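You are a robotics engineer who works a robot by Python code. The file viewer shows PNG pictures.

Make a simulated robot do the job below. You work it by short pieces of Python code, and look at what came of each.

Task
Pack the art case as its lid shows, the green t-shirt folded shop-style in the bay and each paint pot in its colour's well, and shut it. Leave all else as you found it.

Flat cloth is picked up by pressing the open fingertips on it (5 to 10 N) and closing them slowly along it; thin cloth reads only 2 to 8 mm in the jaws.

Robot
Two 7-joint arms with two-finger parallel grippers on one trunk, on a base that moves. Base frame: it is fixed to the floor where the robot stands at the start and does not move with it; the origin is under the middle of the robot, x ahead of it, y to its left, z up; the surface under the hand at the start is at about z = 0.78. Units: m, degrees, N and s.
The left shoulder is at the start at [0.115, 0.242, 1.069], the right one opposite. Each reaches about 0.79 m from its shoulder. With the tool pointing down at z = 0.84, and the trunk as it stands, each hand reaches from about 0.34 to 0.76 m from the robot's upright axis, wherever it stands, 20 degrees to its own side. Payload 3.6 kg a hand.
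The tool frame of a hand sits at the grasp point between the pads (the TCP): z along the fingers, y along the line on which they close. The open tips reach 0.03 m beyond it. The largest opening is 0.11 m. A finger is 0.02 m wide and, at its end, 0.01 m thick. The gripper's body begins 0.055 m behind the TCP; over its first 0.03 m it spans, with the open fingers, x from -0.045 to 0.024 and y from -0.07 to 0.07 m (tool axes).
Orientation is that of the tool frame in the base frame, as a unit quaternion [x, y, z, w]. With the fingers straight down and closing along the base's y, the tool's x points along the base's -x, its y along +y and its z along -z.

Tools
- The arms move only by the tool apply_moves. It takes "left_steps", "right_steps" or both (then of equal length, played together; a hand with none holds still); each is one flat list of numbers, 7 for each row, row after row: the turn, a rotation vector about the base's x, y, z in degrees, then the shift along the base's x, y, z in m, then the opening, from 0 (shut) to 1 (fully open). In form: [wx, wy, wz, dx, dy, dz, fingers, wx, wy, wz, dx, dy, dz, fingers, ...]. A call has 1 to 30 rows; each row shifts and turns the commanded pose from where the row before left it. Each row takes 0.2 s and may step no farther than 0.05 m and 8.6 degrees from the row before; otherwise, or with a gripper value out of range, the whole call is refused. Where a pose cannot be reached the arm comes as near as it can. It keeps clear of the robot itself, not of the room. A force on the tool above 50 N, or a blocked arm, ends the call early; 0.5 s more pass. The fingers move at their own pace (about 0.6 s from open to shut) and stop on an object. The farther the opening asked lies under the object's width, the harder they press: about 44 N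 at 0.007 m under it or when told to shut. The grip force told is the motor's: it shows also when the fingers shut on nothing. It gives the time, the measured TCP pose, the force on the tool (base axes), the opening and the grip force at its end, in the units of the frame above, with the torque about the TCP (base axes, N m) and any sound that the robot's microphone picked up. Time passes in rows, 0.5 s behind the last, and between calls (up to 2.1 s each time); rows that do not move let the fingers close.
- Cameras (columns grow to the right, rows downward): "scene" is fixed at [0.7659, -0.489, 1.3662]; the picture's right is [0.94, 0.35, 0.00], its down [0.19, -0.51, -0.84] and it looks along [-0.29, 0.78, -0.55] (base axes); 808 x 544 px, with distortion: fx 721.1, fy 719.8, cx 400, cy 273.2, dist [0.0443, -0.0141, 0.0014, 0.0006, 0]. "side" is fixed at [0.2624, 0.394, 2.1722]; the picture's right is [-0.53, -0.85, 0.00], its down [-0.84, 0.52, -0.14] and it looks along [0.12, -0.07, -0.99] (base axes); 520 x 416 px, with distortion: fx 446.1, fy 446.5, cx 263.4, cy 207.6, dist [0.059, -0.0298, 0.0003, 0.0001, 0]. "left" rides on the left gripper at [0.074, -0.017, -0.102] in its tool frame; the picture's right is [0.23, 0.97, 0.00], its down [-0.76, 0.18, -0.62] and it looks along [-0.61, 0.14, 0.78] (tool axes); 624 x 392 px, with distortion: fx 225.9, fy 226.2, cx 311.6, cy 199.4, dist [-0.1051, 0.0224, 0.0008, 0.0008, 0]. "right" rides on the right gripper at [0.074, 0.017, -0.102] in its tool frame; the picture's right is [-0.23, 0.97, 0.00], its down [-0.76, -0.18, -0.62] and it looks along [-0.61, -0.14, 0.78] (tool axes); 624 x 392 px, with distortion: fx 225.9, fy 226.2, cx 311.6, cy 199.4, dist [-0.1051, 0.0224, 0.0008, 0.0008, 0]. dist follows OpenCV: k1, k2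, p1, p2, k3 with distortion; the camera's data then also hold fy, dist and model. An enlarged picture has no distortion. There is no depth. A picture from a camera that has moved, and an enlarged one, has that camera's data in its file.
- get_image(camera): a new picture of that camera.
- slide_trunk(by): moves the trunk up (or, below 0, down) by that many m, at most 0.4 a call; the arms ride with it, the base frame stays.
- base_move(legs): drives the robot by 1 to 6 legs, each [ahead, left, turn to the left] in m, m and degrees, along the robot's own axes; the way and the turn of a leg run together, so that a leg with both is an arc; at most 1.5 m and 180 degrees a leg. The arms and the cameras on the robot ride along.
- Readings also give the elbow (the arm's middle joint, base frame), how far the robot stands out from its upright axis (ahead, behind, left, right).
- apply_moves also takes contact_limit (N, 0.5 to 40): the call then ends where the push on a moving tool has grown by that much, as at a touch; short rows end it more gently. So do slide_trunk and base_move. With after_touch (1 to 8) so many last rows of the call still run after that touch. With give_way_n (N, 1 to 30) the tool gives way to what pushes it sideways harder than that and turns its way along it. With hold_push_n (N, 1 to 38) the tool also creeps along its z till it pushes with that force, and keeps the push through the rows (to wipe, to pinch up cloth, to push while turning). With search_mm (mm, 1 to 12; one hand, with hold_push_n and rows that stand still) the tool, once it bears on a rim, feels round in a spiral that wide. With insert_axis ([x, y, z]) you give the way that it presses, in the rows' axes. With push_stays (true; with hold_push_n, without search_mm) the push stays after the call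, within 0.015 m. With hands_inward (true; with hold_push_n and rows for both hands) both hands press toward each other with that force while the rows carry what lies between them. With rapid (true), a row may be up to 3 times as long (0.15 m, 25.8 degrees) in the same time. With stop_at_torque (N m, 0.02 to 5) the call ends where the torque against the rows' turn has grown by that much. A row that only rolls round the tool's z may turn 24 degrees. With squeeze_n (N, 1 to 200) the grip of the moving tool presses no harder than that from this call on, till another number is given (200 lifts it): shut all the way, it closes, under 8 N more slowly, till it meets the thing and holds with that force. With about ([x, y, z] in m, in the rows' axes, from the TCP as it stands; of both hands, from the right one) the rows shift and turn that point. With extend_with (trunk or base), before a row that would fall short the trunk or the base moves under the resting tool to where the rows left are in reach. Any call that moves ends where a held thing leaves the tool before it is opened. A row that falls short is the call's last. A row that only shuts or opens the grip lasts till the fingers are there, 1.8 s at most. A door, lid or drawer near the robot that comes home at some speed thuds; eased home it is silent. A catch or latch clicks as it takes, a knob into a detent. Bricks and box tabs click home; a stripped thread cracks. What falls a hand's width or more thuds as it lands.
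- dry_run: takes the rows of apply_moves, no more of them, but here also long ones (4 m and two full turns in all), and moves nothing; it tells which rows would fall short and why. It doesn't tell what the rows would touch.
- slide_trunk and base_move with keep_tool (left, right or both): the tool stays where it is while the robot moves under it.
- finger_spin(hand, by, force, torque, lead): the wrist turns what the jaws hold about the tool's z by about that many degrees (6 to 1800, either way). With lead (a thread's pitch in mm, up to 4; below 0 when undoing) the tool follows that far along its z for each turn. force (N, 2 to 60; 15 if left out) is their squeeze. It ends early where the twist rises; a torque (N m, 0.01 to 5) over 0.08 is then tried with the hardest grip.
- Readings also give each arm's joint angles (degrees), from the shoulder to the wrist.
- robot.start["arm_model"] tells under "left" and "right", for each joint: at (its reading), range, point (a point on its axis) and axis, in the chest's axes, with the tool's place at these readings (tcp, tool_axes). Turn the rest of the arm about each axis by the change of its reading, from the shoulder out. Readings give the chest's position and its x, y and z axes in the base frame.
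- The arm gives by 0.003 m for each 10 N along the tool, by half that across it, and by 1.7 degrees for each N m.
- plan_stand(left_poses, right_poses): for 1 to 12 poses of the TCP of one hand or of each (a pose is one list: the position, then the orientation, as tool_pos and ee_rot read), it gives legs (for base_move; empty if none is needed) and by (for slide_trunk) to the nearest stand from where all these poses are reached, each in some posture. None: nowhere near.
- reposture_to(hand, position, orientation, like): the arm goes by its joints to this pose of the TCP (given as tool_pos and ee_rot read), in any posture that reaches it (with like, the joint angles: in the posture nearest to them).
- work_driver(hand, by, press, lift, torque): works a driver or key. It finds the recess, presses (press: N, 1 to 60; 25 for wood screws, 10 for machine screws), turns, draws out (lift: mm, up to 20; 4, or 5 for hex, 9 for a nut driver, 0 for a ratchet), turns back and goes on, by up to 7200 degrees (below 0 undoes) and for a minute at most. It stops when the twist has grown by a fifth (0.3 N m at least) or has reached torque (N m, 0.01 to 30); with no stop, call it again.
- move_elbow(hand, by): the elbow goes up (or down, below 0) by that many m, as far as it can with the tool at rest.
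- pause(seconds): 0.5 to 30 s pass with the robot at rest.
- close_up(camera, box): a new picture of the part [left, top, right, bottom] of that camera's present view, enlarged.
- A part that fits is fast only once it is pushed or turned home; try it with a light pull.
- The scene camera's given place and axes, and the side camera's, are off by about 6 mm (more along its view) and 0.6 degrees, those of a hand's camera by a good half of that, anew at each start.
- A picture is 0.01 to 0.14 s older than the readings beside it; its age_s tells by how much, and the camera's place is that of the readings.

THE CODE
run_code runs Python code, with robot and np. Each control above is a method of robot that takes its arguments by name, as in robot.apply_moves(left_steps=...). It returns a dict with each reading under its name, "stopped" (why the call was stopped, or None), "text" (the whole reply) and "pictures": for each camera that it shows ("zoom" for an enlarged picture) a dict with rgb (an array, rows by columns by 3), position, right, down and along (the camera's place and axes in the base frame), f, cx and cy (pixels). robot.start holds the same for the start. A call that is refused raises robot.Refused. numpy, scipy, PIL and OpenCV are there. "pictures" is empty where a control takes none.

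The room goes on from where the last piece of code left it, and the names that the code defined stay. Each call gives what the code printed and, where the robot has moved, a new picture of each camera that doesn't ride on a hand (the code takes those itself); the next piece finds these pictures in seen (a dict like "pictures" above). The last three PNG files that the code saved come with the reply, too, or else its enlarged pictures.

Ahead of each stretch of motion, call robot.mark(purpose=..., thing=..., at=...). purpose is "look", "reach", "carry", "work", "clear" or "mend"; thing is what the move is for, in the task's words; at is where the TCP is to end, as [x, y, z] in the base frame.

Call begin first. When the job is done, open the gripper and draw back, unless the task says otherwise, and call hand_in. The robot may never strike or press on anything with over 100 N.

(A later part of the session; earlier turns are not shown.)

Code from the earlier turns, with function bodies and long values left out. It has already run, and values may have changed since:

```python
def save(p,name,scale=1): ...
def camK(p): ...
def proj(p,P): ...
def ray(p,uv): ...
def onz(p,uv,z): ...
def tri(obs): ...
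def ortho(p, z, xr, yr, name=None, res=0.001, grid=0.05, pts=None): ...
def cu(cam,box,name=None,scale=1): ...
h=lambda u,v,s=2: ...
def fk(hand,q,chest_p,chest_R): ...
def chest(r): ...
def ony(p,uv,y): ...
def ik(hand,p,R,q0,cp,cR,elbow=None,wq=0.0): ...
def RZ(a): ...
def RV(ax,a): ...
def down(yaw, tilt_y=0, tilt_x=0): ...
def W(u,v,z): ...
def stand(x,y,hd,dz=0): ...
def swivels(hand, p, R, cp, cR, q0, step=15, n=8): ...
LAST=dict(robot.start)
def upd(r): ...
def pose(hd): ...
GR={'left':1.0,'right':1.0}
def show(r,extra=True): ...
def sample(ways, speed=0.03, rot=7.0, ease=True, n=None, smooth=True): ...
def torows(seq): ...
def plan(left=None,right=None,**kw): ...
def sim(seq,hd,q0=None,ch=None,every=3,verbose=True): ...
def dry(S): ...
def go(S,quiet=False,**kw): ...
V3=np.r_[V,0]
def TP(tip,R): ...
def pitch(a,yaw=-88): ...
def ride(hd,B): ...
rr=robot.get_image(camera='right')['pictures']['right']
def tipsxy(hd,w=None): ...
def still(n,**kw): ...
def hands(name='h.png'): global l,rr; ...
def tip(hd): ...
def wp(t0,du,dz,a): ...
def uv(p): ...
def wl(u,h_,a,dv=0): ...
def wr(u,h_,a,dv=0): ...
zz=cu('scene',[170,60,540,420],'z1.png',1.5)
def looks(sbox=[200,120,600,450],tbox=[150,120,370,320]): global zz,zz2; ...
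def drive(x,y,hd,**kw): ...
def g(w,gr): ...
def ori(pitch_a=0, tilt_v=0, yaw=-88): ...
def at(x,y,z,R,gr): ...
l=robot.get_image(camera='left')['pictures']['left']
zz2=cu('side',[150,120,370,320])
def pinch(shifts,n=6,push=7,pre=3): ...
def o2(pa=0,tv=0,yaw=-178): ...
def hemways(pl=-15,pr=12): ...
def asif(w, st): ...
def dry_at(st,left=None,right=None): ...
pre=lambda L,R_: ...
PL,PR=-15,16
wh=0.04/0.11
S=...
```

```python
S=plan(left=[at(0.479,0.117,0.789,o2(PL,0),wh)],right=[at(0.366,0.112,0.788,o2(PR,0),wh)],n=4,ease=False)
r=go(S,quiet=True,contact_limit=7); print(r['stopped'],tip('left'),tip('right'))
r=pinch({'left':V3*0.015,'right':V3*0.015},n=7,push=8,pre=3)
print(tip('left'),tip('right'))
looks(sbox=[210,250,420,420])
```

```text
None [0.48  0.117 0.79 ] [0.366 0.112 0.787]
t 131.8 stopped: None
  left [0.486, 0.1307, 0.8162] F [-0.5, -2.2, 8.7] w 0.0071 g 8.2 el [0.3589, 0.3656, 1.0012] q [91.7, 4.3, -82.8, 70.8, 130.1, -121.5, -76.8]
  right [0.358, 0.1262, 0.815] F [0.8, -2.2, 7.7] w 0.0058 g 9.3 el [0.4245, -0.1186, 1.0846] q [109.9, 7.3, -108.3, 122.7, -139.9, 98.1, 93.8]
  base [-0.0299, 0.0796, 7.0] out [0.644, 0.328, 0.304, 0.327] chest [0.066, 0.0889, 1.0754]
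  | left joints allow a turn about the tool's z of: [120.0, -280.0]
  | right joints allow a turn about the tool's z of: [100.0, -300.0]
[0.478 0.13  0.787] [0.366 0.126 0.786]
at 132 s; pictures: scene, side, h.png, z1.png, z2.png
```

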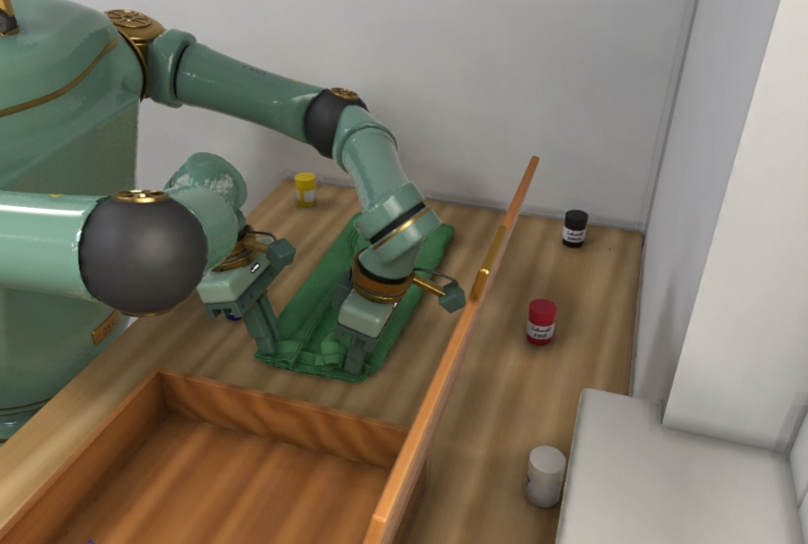

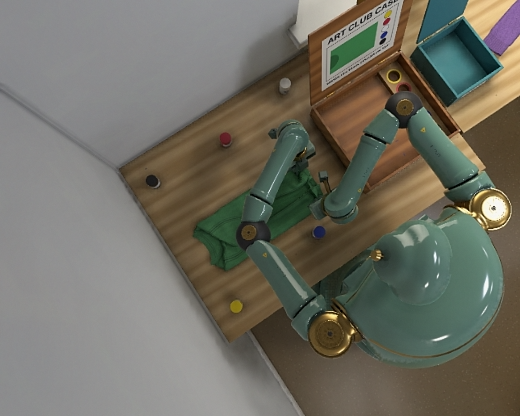

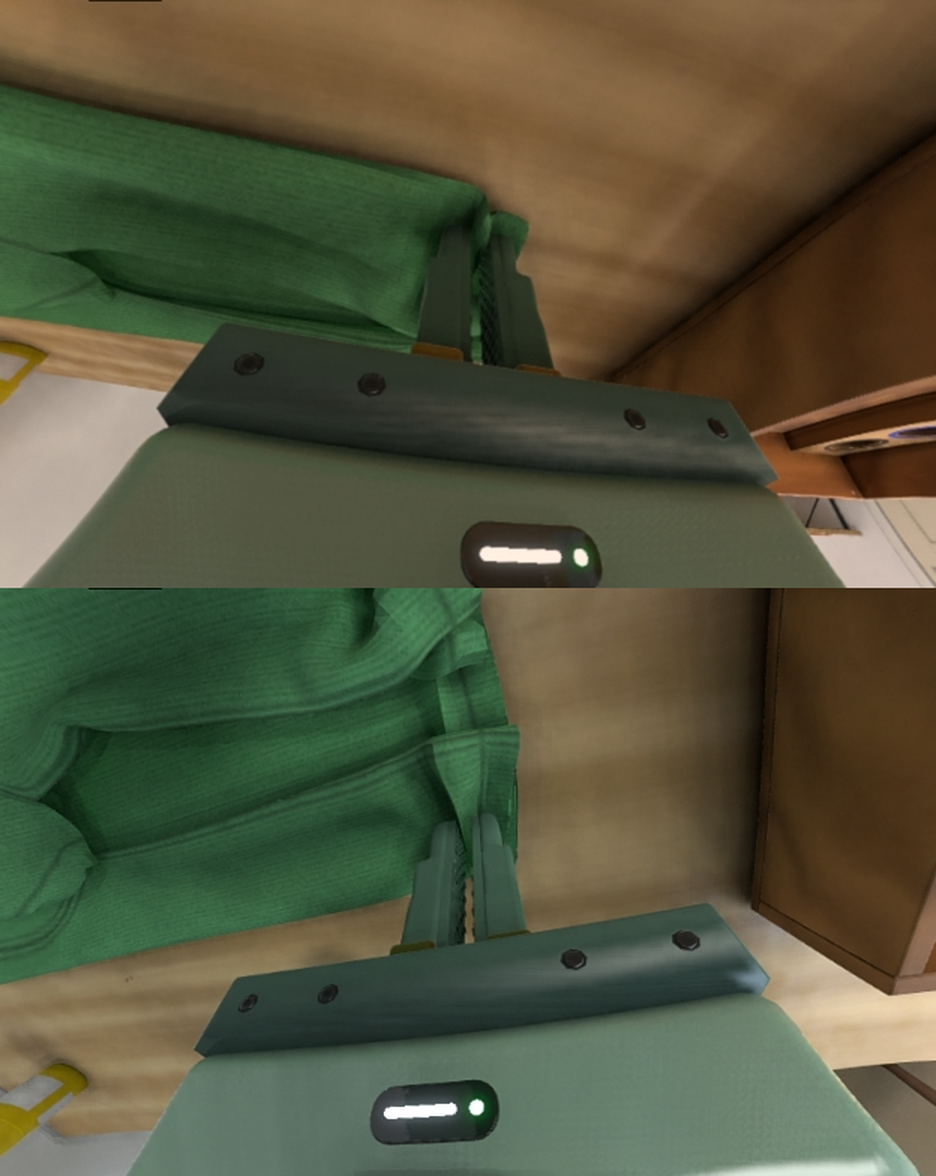

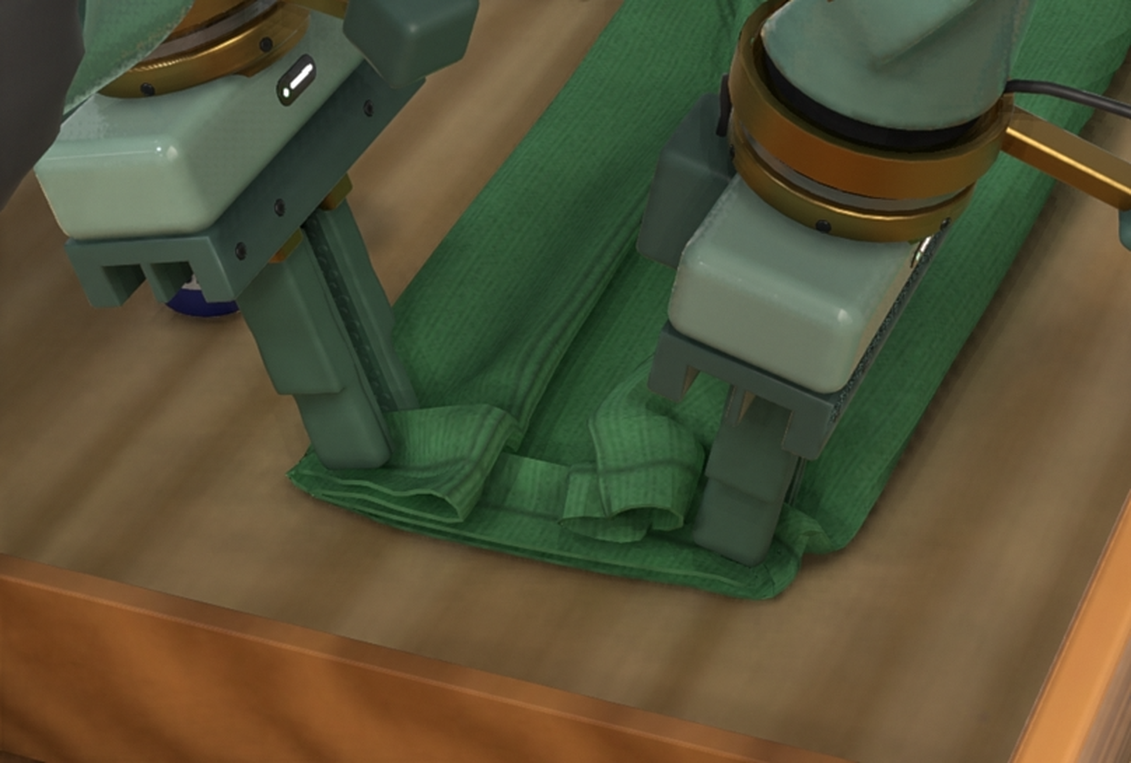

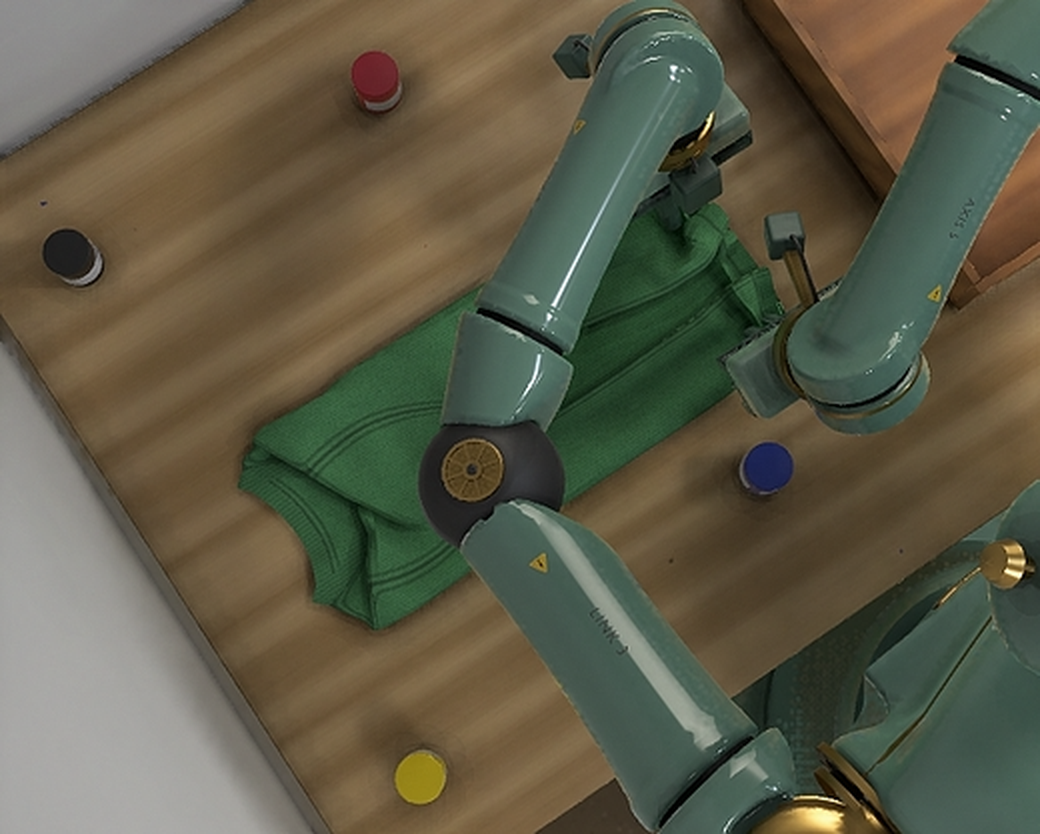

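```python
S=plan(left=[at(0.479,0.122,0.83,o2(PL,0),0),at(0.48,0.115,0.90,o2(PL+1,0),0),at(0.48,0.135,0.945,o2(PL+2,0),0)],
       right=[at(0.366,0.118,0.829,o2(PR,0),0),at(0.366,0.111,0.899,o2(PR+1,0),0),at(0.365,0.131,0.944,o2(PR+2,0),0)],speed=0.018)
print(dry(S),len(S['left']))
robot.mark(purpose='work',thing='green t-shirt',at=[float(x) for x in S['left'][-1][0]])
r=go(S)
looks(sbox=[210,170,520,420])
_=ortho(zz2,0.785,(0.26,0.62),(0.04,0.58),'z2.png',res=0.0005,grid=0.05)
```

```text
every row is in reach 13
t 135.3 stopped: None
  left [0.4864, 0.1375, 0.9685] F [0.4, 0.2, -0.7] w 0.007 g 7.2 el [0.3633, 0.3734, 1.1157] q [112.2, 5.1, -84.2, 72.0, 155.0, -132.2, -66.5]
  right [0.357, 0.1313, 0.9699] F [0.2, 0.4, -0.4] w 0.0053 g 9.7 el [0.4082, -0.137, 1.1833] q [127.0, 10.2, -91.0, 122.3, -121.0, 108.1, 82.2]
  base [-0.03, 0.0796, 7.0] out [0.643, 0.328, 0.306, 0.33] chest [0.0677, 0.0895, 1.0753]
  | left joints allow a turn about the tool's z of: [130.0, -260.0]
  | right joints allow a turn about the tool's z of: [120.0, -260.0]
at 135 s; pictures: scene, side, h.png, z1.png, z2.png
```

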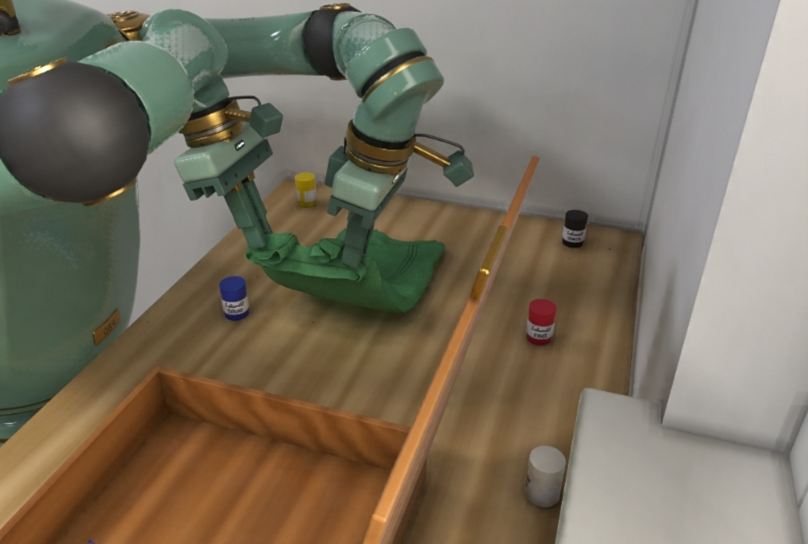

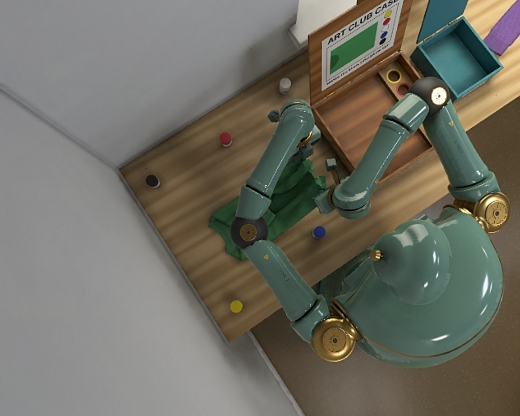

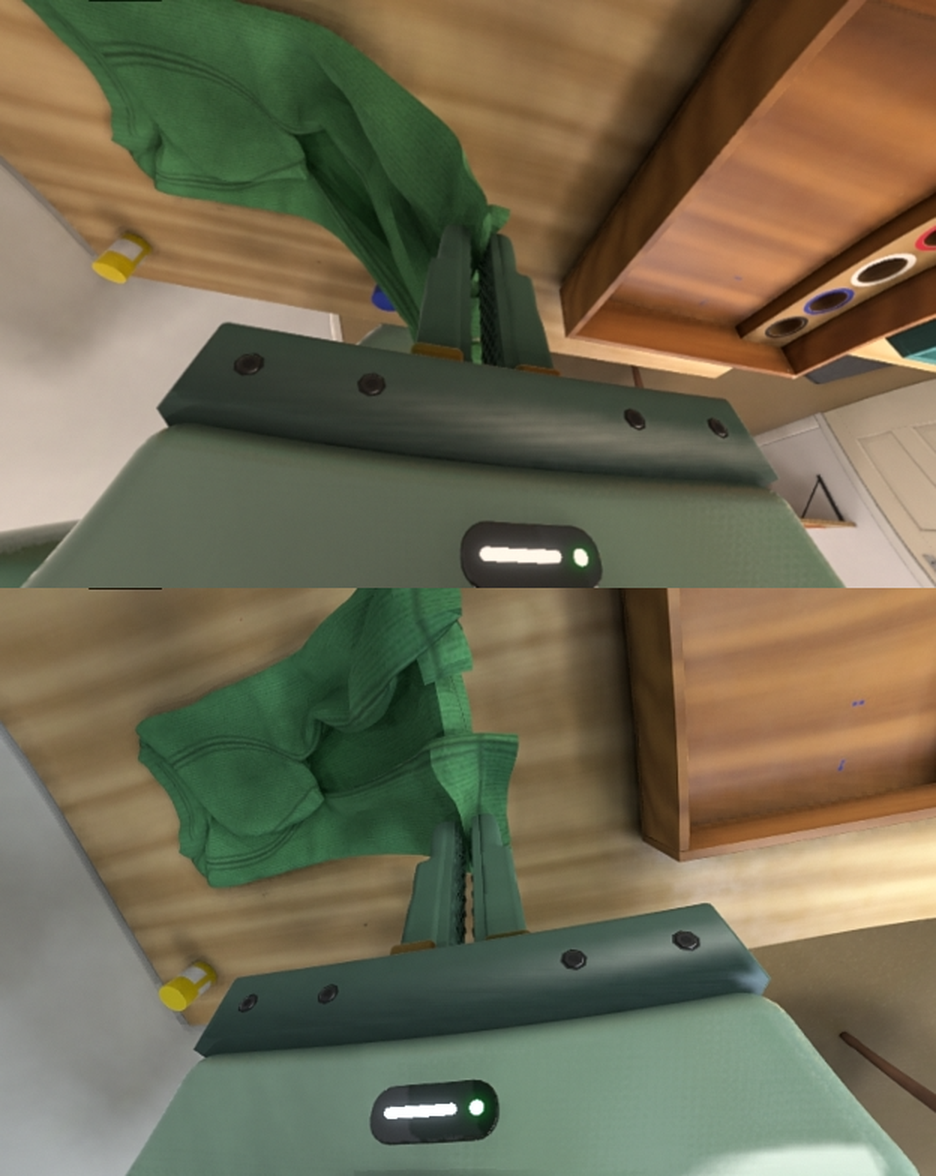

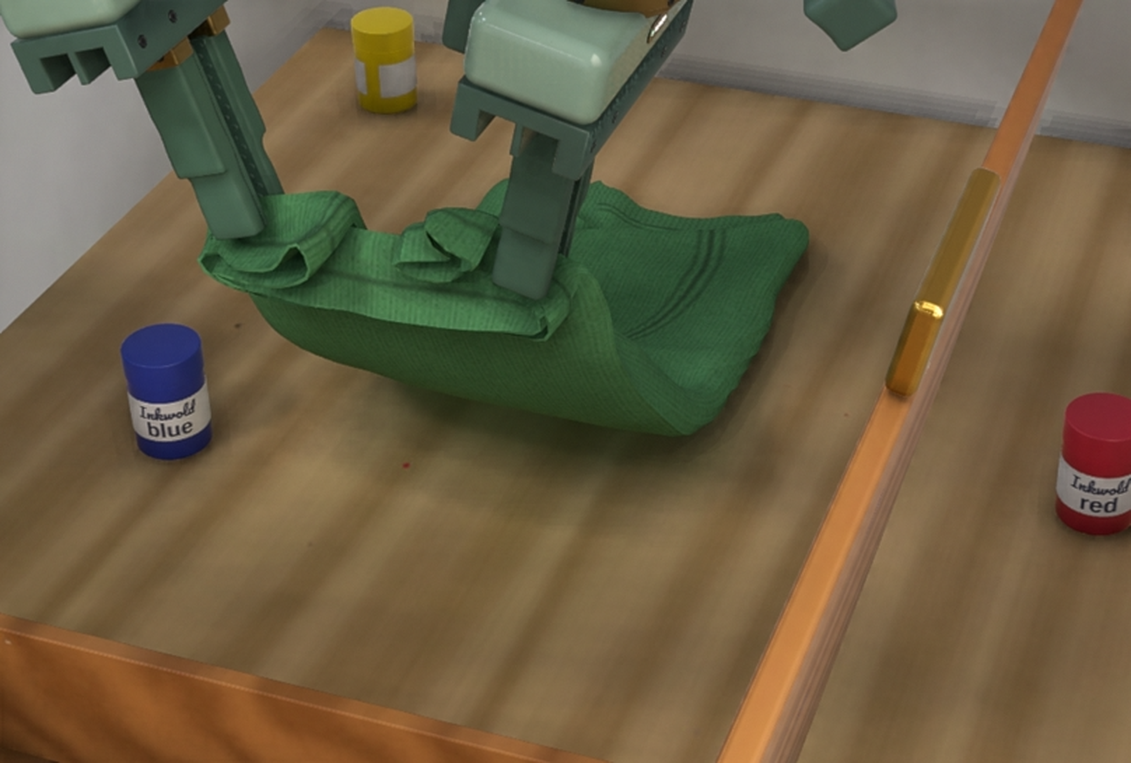

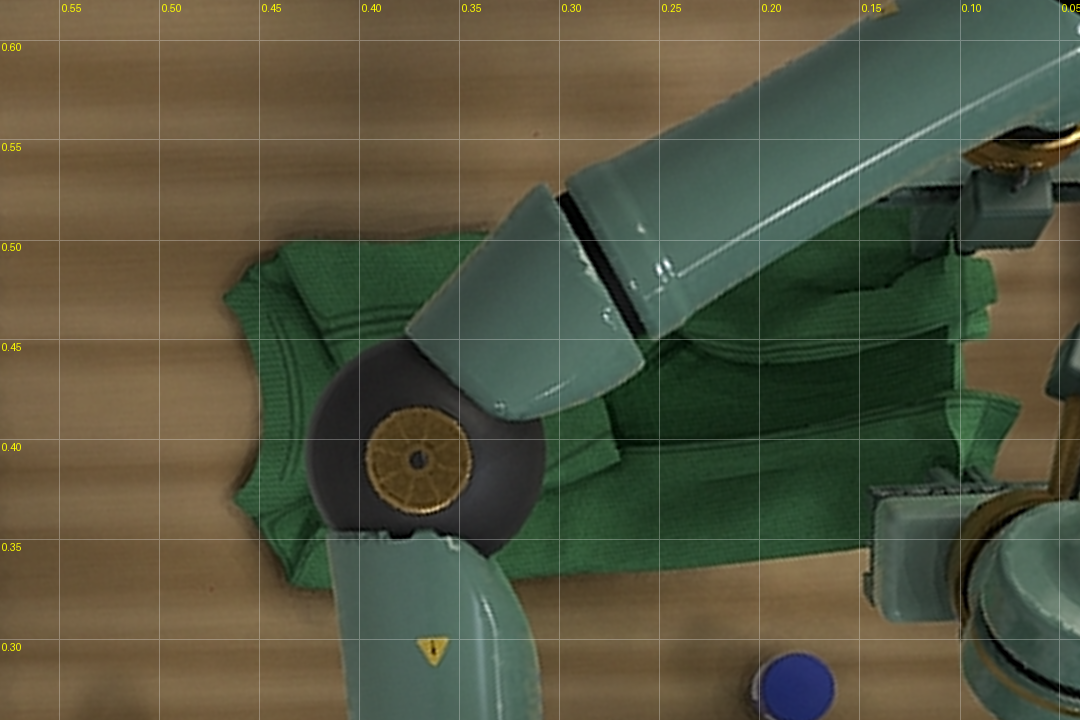

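```python
def two(y,z,tv=0,dx=0,gr=0,dp=2):
    return at(0.48+dx-0.03*(y-0.135),y+0.002,z,o2(PL+dp,tv),gr),at(0.366+dx-0.03*(y-0.135),y-0.002,z,o2(PR+dp,tv),gr)
def both(Y,**kw):
    w=[two(*y) for y in Y]; return plan(left=[x[0] for x in w],right=[x[1] for x in w],**kw)
S=both([(0.10,0.935),(0.066,0.935),(0.11,0.952),(0.175,0.955)],speed=0.018)
print(dry(S),len(S['left']))
robot.mark(purpose='work',thing='green t-shirt',at=[float(x) for x in S['left'][-1][0]])
r=go(S)
looks(sbox=[210,170,520,420])
_=ortho(zz2,0.785,(0.26,0.62),(0.04,0.58),'z2.png',res=0.0005,grid=0.05)
```

```text
every row is in reach 14
t 138.4 stopped: None
  left [0.4853, 0.1771, 0.9834] F [-0.4, -0.1, -0.7] w 0.007 g 6.7 el [0.355, 0.4057, 1.1182] q [113.5, 12.3, -83.4, 77.7, 157.1, -133.5, -66.8]
  right [0.3548, 0.1728, 0.9839] F [0.7, -0.1, -0.6] w 0.0053 g 8.8 el [0.3976, -0.094, 1.1959] q [128.6, 2.9, -89.9, 113.5, -119.3, 108.9, 80.3]
  base [-0.03, 0.0796, 7.0] out [0.645, 0.328, 0.346, 0.301] chest [0.0677, 0.0896, 1.0753]
  | left joints allow a turn about the tool's z of: [120.0, -260.0]
  | right joints allow a turn about the tool's z of: [120.0, -260.0]
at 138 s; pictures: scene, side, h.png, z1.png, z2.png
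```

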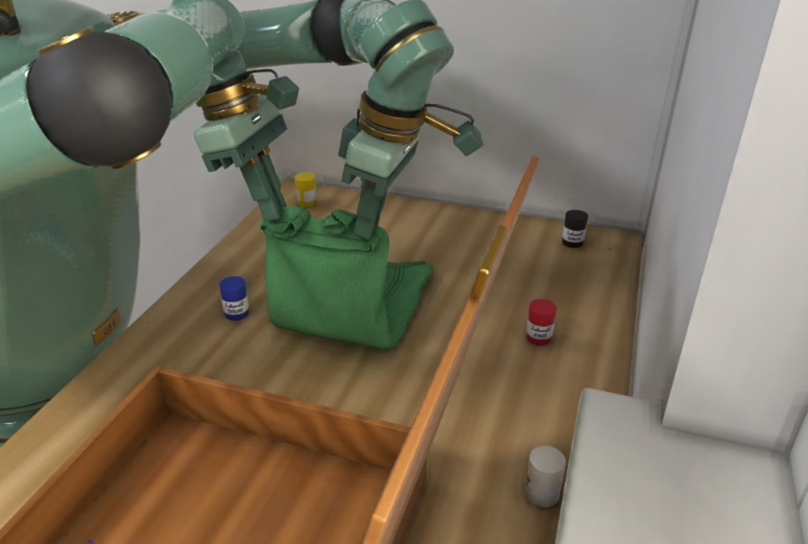

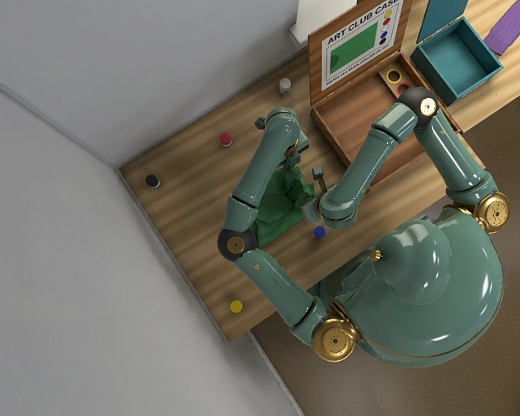

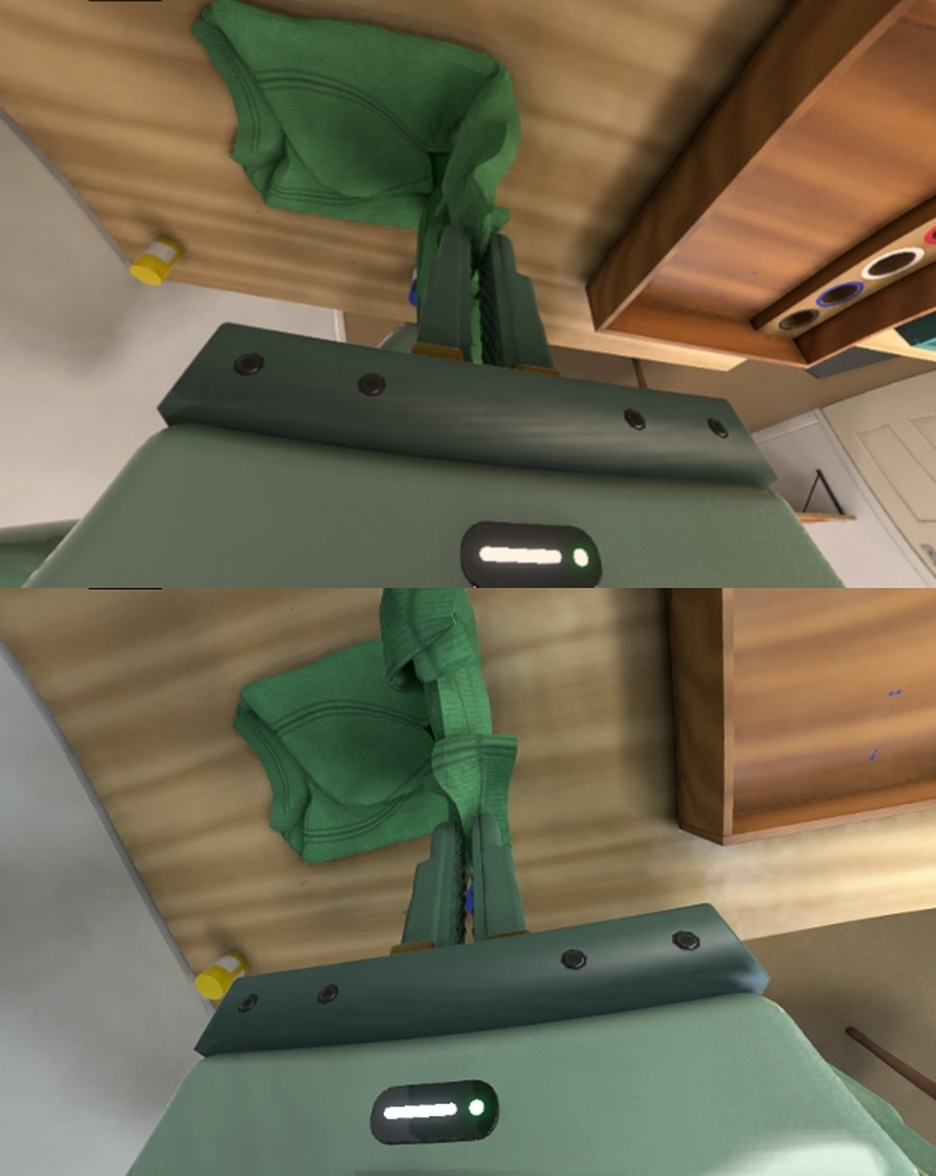

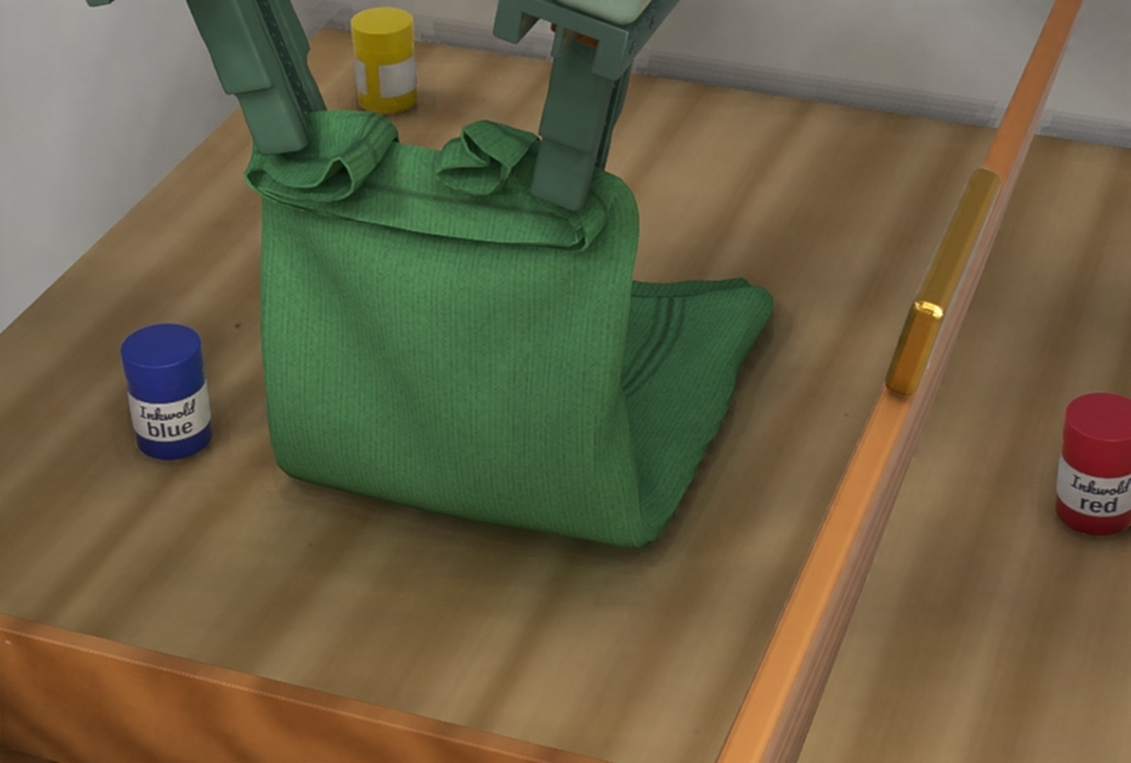

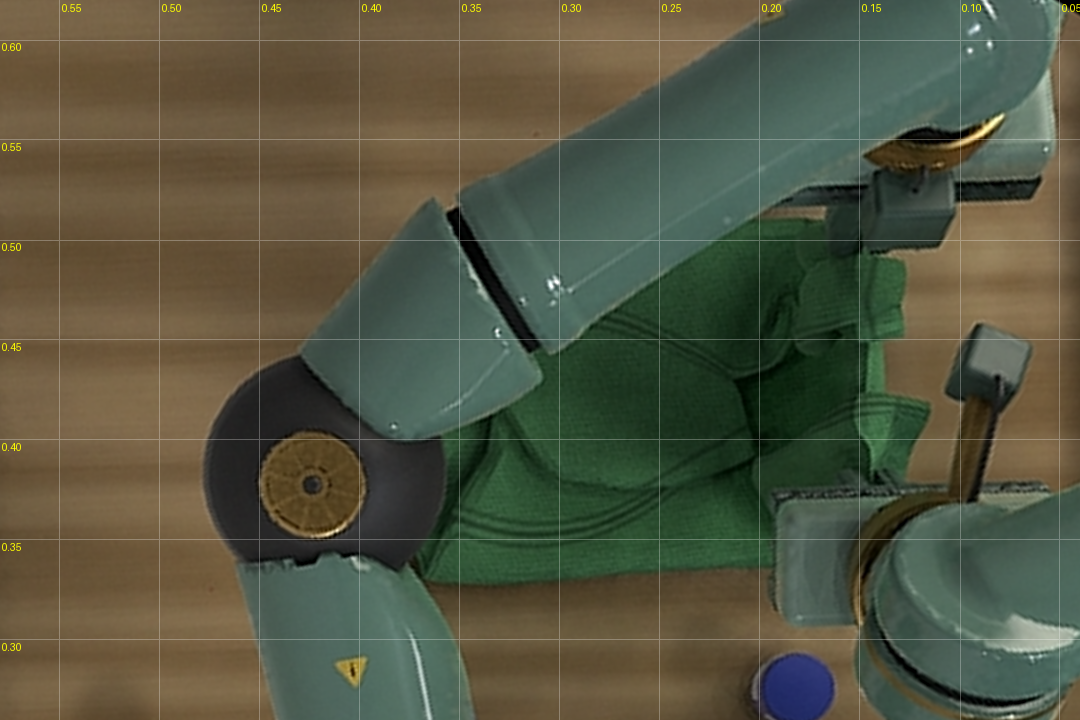

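```python
_=ortho(l,0.785,(0.28,0.56),(0.10,0.46),'o1.png',res=0.0004,grid=0.02)
_=ortho(rr,0.785,(0.28,0.56),(0.10,0.46),'o2.png',res=0.0004,grid=0.02)
print('bend',onz(zz,[h(285,475,1.4),h(645,546,1.4)],0.787),'far neck',onz(zz,[h(742,279,1.4)],0.786))
```

```text
bend [[0.344 0.163 0.787]
 [0.507 0.173 0.787]] far neck [[0.477 0.384 0.786]]
at 138 s; pictures: o1.png, o2.png
```

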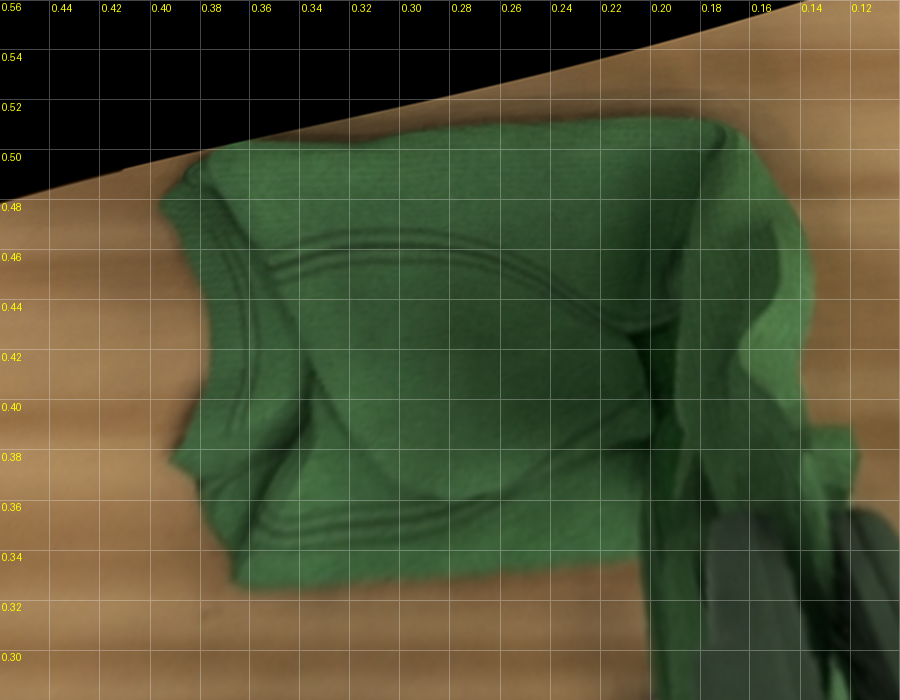

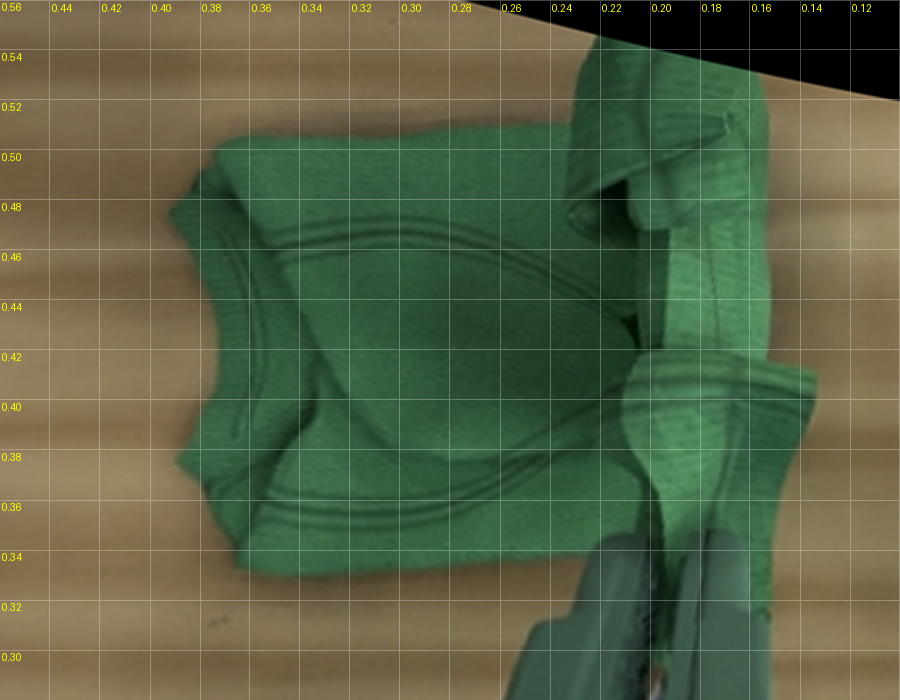

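```python
S=both([(0.243,0.926,3),(0.293,0.875,6),(0.322,0.822,8)],speed=0.018)
print(dry(S),len(S['left'])); res=sim(S['left'],'left',every=20); _=sim(S['right'],'right',every=20)
assert max(x[2][3][1] for x in res)<0.514
robot.mark(purpose='work',thing='green t-shirt',at=[float(x) for x in S['left'][-1][0]])
r=go(S)
looks(sbox=[240,190,480,380])
_=ortho(l,0.80,(0.28,0.56),(0.10,0.46),'z2.png',res=0.0004,grid=0.02)
```

```text
every row is in reach 15
   l 0 [0.485 0.183 0.982] [ 113.   13.  -84.   78.  157. -134.  -67.] err 0.000 el [0.356 0.412 1.116] wr [0.527 0.184 1.167]
   l 13 [0.481 0.32  0.851] [  96.   31.  -83.   88.  138. -135.  -76.] err 0.000 el [0.318 0.499 1.029] wr [0.525 0.296 1.034]
   r 0 [0.355 0.179 0.982] [ 128.    2.  -90.  113. -120.  109.   81.] err 0.000 el [ 0.399 -0.093  1.192] wr [0.297 0.176 1.163]
   r 13 [0.351 0.316 0.85 ] [ 110.  -20. -101.   88. -133.   93.   90.] err 0.000 el [0.381 0.019 1.088] wr [0.293 0.289 1.029]
t 141.8 stopped: None
  left [0.4781, 0.3198, 0.8528] F [-0.3, -0.2, 0.4] w 0.007 g 7.9 el [0.3182, 0.5036, 1.0332] q [97.2, 30.8, -84.2, 89.3, 138.1, -133.5, -75.9]
  right [0.3503, 0.3146, 0.8503] F [0.0, -0.3, -0.5] w 0.0053 g 9.2 el [0.378, 0.0193, 1.0921] q [110.5, -19.6, -101.0, 88.3, -132.4, 93.0, 90.2]
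  base [-0.03, 0.0796, 7.0] out [0.656, 0.328, 0.444, 0.31] chest [0.0677, 0.0896, 1.0753]
  | left joints allow a turn about the tool's z of: [120.0, -290.0]
  | right joints allow a turn about the tool's z of: [100.0, -270.0]
at 142 s; pictures: scene, side, h.png, z1.png, z2.png
```

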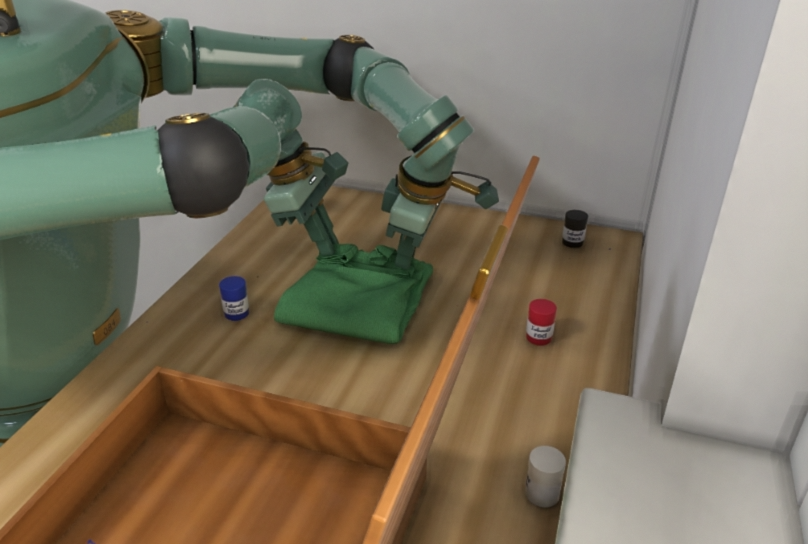

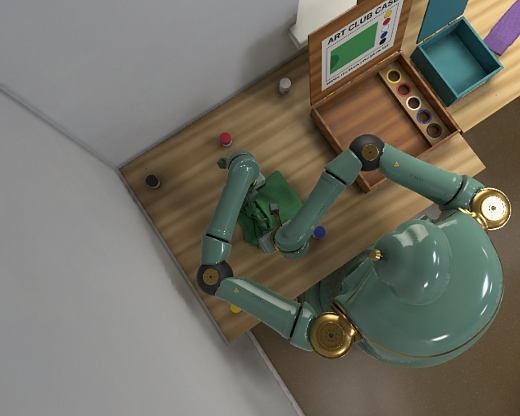

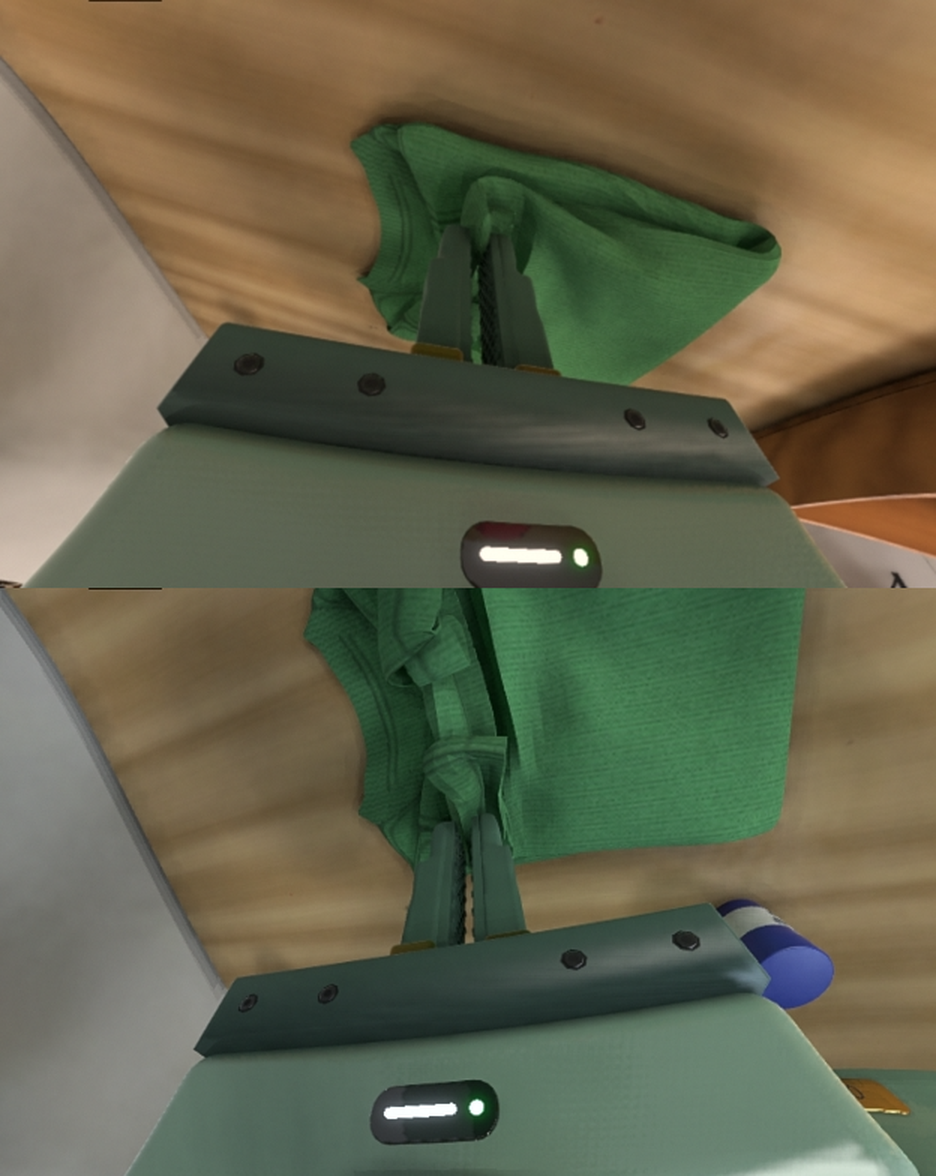

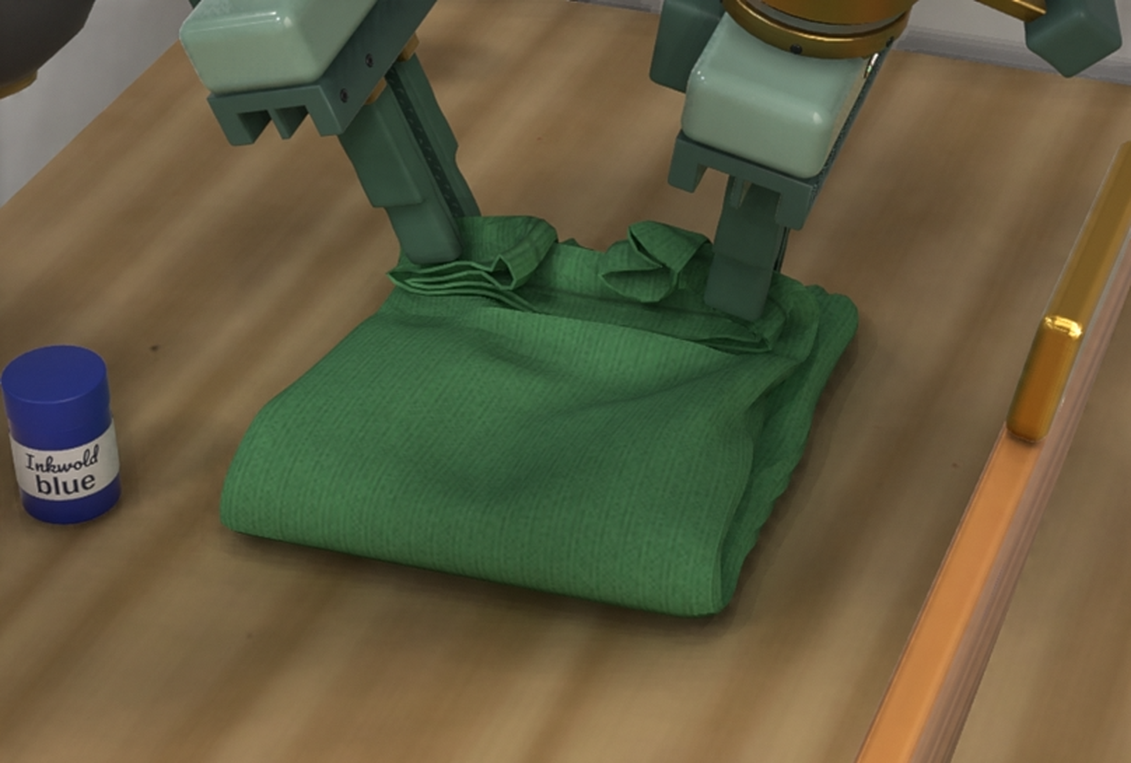

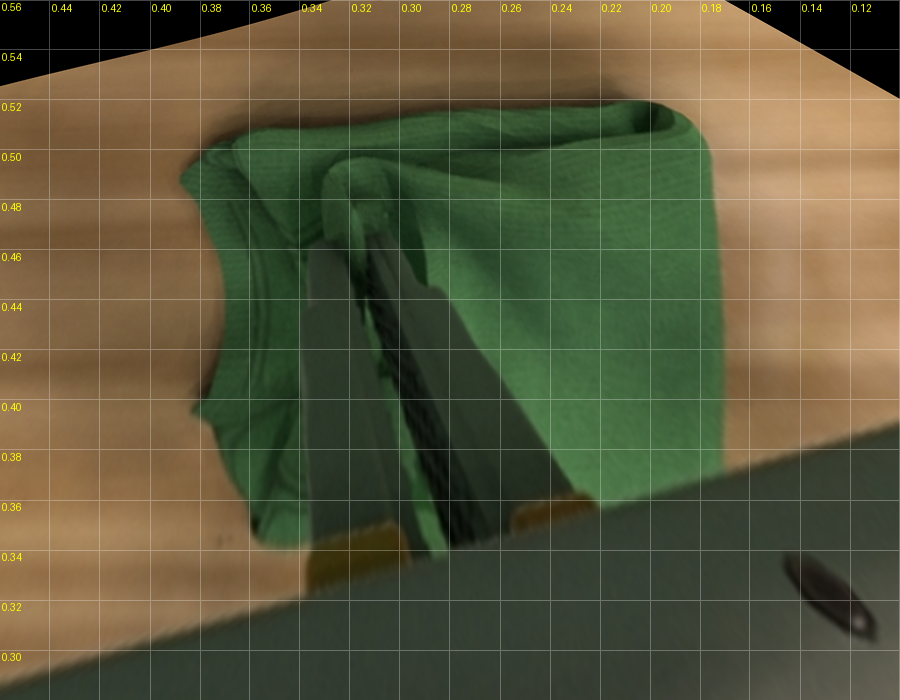

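```python
Y=[(0.314,0.826,9,0,0.18),(0.305,0.826,9,0,0.36),(0.31,0.821,11,0,0.36),(0.35,0.821,19,0,0.31),(0.388,0.819,26,0,0.27),(0.385,0.86,26,0,0.27)]
S=both(Y,speed=0.014)
for hd in S:
    S[hd]=[S[hd][0]]+[(p,R,(0.36 if i<8 else 0.27)) for i,(p,R,gg) in enumerate(S[hd][1:])]
    S[hd]=S[hd][:2]+[S[hd][1]]+S[hd][2:]
for a_ in S['right']: print(a_[0]+0.03*a_[1][:,2],a_[2])
print(dry(S),len(S['left'])); res=sim(S['left'],'left',every=20); _=sim(S['right'],'right',every=20); print(max(x[2][3][1] for x in res))
```

```text
[0.359 0.319 0.822] 0.0
[0.36  0.316 0.825] 0.36
[0.36  0.316 0.825] 0.36
[0.361 0.307 0.826] 0.36
[0.361 0.309 0.821] 0.36
[0.36  0.323 0.821] 0.36
[0.36  0.34  0.821] 0.36
[0.359 0.356 0.821] 0.36
[0.359 0.375 0.819] 0.36
[0.358 0.386 0.819] 0.36
[0.358 0.386 0.824] 0.27
[0.358 0.385 0.839] 0.27
[0.358 0.384 0.852] 0.27
[0.358 0.383 0.86 ] 0.27
every row is in reach 14
   l 0 [0.48  0.316 0.854] [  98.   30.  -85.   89.  138. -134.  -75.] err 0.000 el [0.32  0.497 1.035] wr [0.524 0.291 1.037]
   l 12 [0.48  0.374 0.886] [ 110.   30. -100.   89.  146. -144.  -68.] err 0.000 el [0.322 0.498 1.088] wr [0.525 0.295 1.053]
   r 0 [0.351 0.311 0.853] [ 111.  -19. -101.   89. -133.   93.   91.] err 0.000 el [0.383 0.014 1.091] wr [0.294 0.283 1.032]
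   r 12 [0.35  0.37  0.886] [ 106.  -19.  -95.   88. -141.   83.   99.] err 0.000 el [0.384 0.015 1.073] wr [0.294 0.289 1.048]
0.49899101275610275
at 142 s; pictures: scene, side
```

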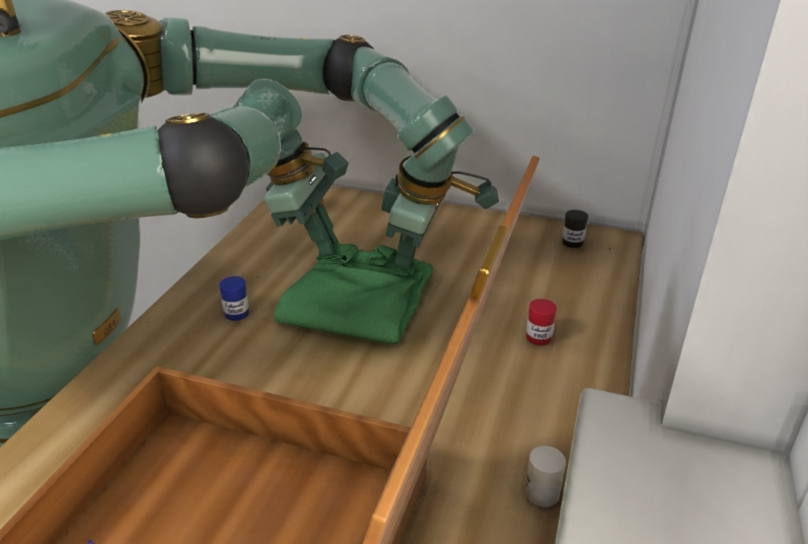

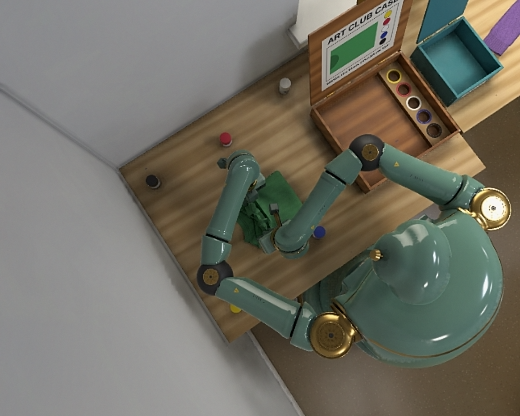

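```python
for hd in S:
    S[hd]=[(p+np.array([0,0,np.clip((p[1]+0.03*R[1,2]-0.33)/0.055,0,1)*0.004]) if i>3 else p,R,(0.36 if i else gg)) for i,(p,R,gg) in enumerate(S[hd])]
robot.mark(purpose='work',thing='green t-shirt',at=[float(x) for x in S['left'][-4][0]])
r=go(S)
looks(sbox=[240,190,480,380])
_=ortho(l,0.795,(0.28,0.56),(0.10,0.46),'z2.png',res=0.0004,grid=0.02)
```

```text
t 144.9 stopped: None
  left [0.4825, 0.3744, 0.8903] F [-0.3, -0.6, -0.4] w 0.0399 g 0.0 el [0.3196, 0.4939, 1.1008] q [113.3, 29.3, -103.8, 88.1, 146.0, -139.8, -71.3]
  right [0.3496, 0.3706, 0.8895] F [-0.1, 0.2, 0.3] w 0.0398 g 0.2 el [0.3842, 0.0105, 1.0755] q [106.9, -18.8, -94.2, 88.4, -140.8, 83.4, 98.5]
  base [-0.03, 0.0796, 7.0] out [0.663, 0.328, 0.442, 0.309] chest [0.0682, 0.0902, 1.0734]
  | left joints allow a turn about the tool's z of: [120.0, -270.0]
  | right joints allow a turn about the tool's z of: [90.0, -280.0]
at 145 s; pictures: scene, side, h.png, z1.png, z2.png
```

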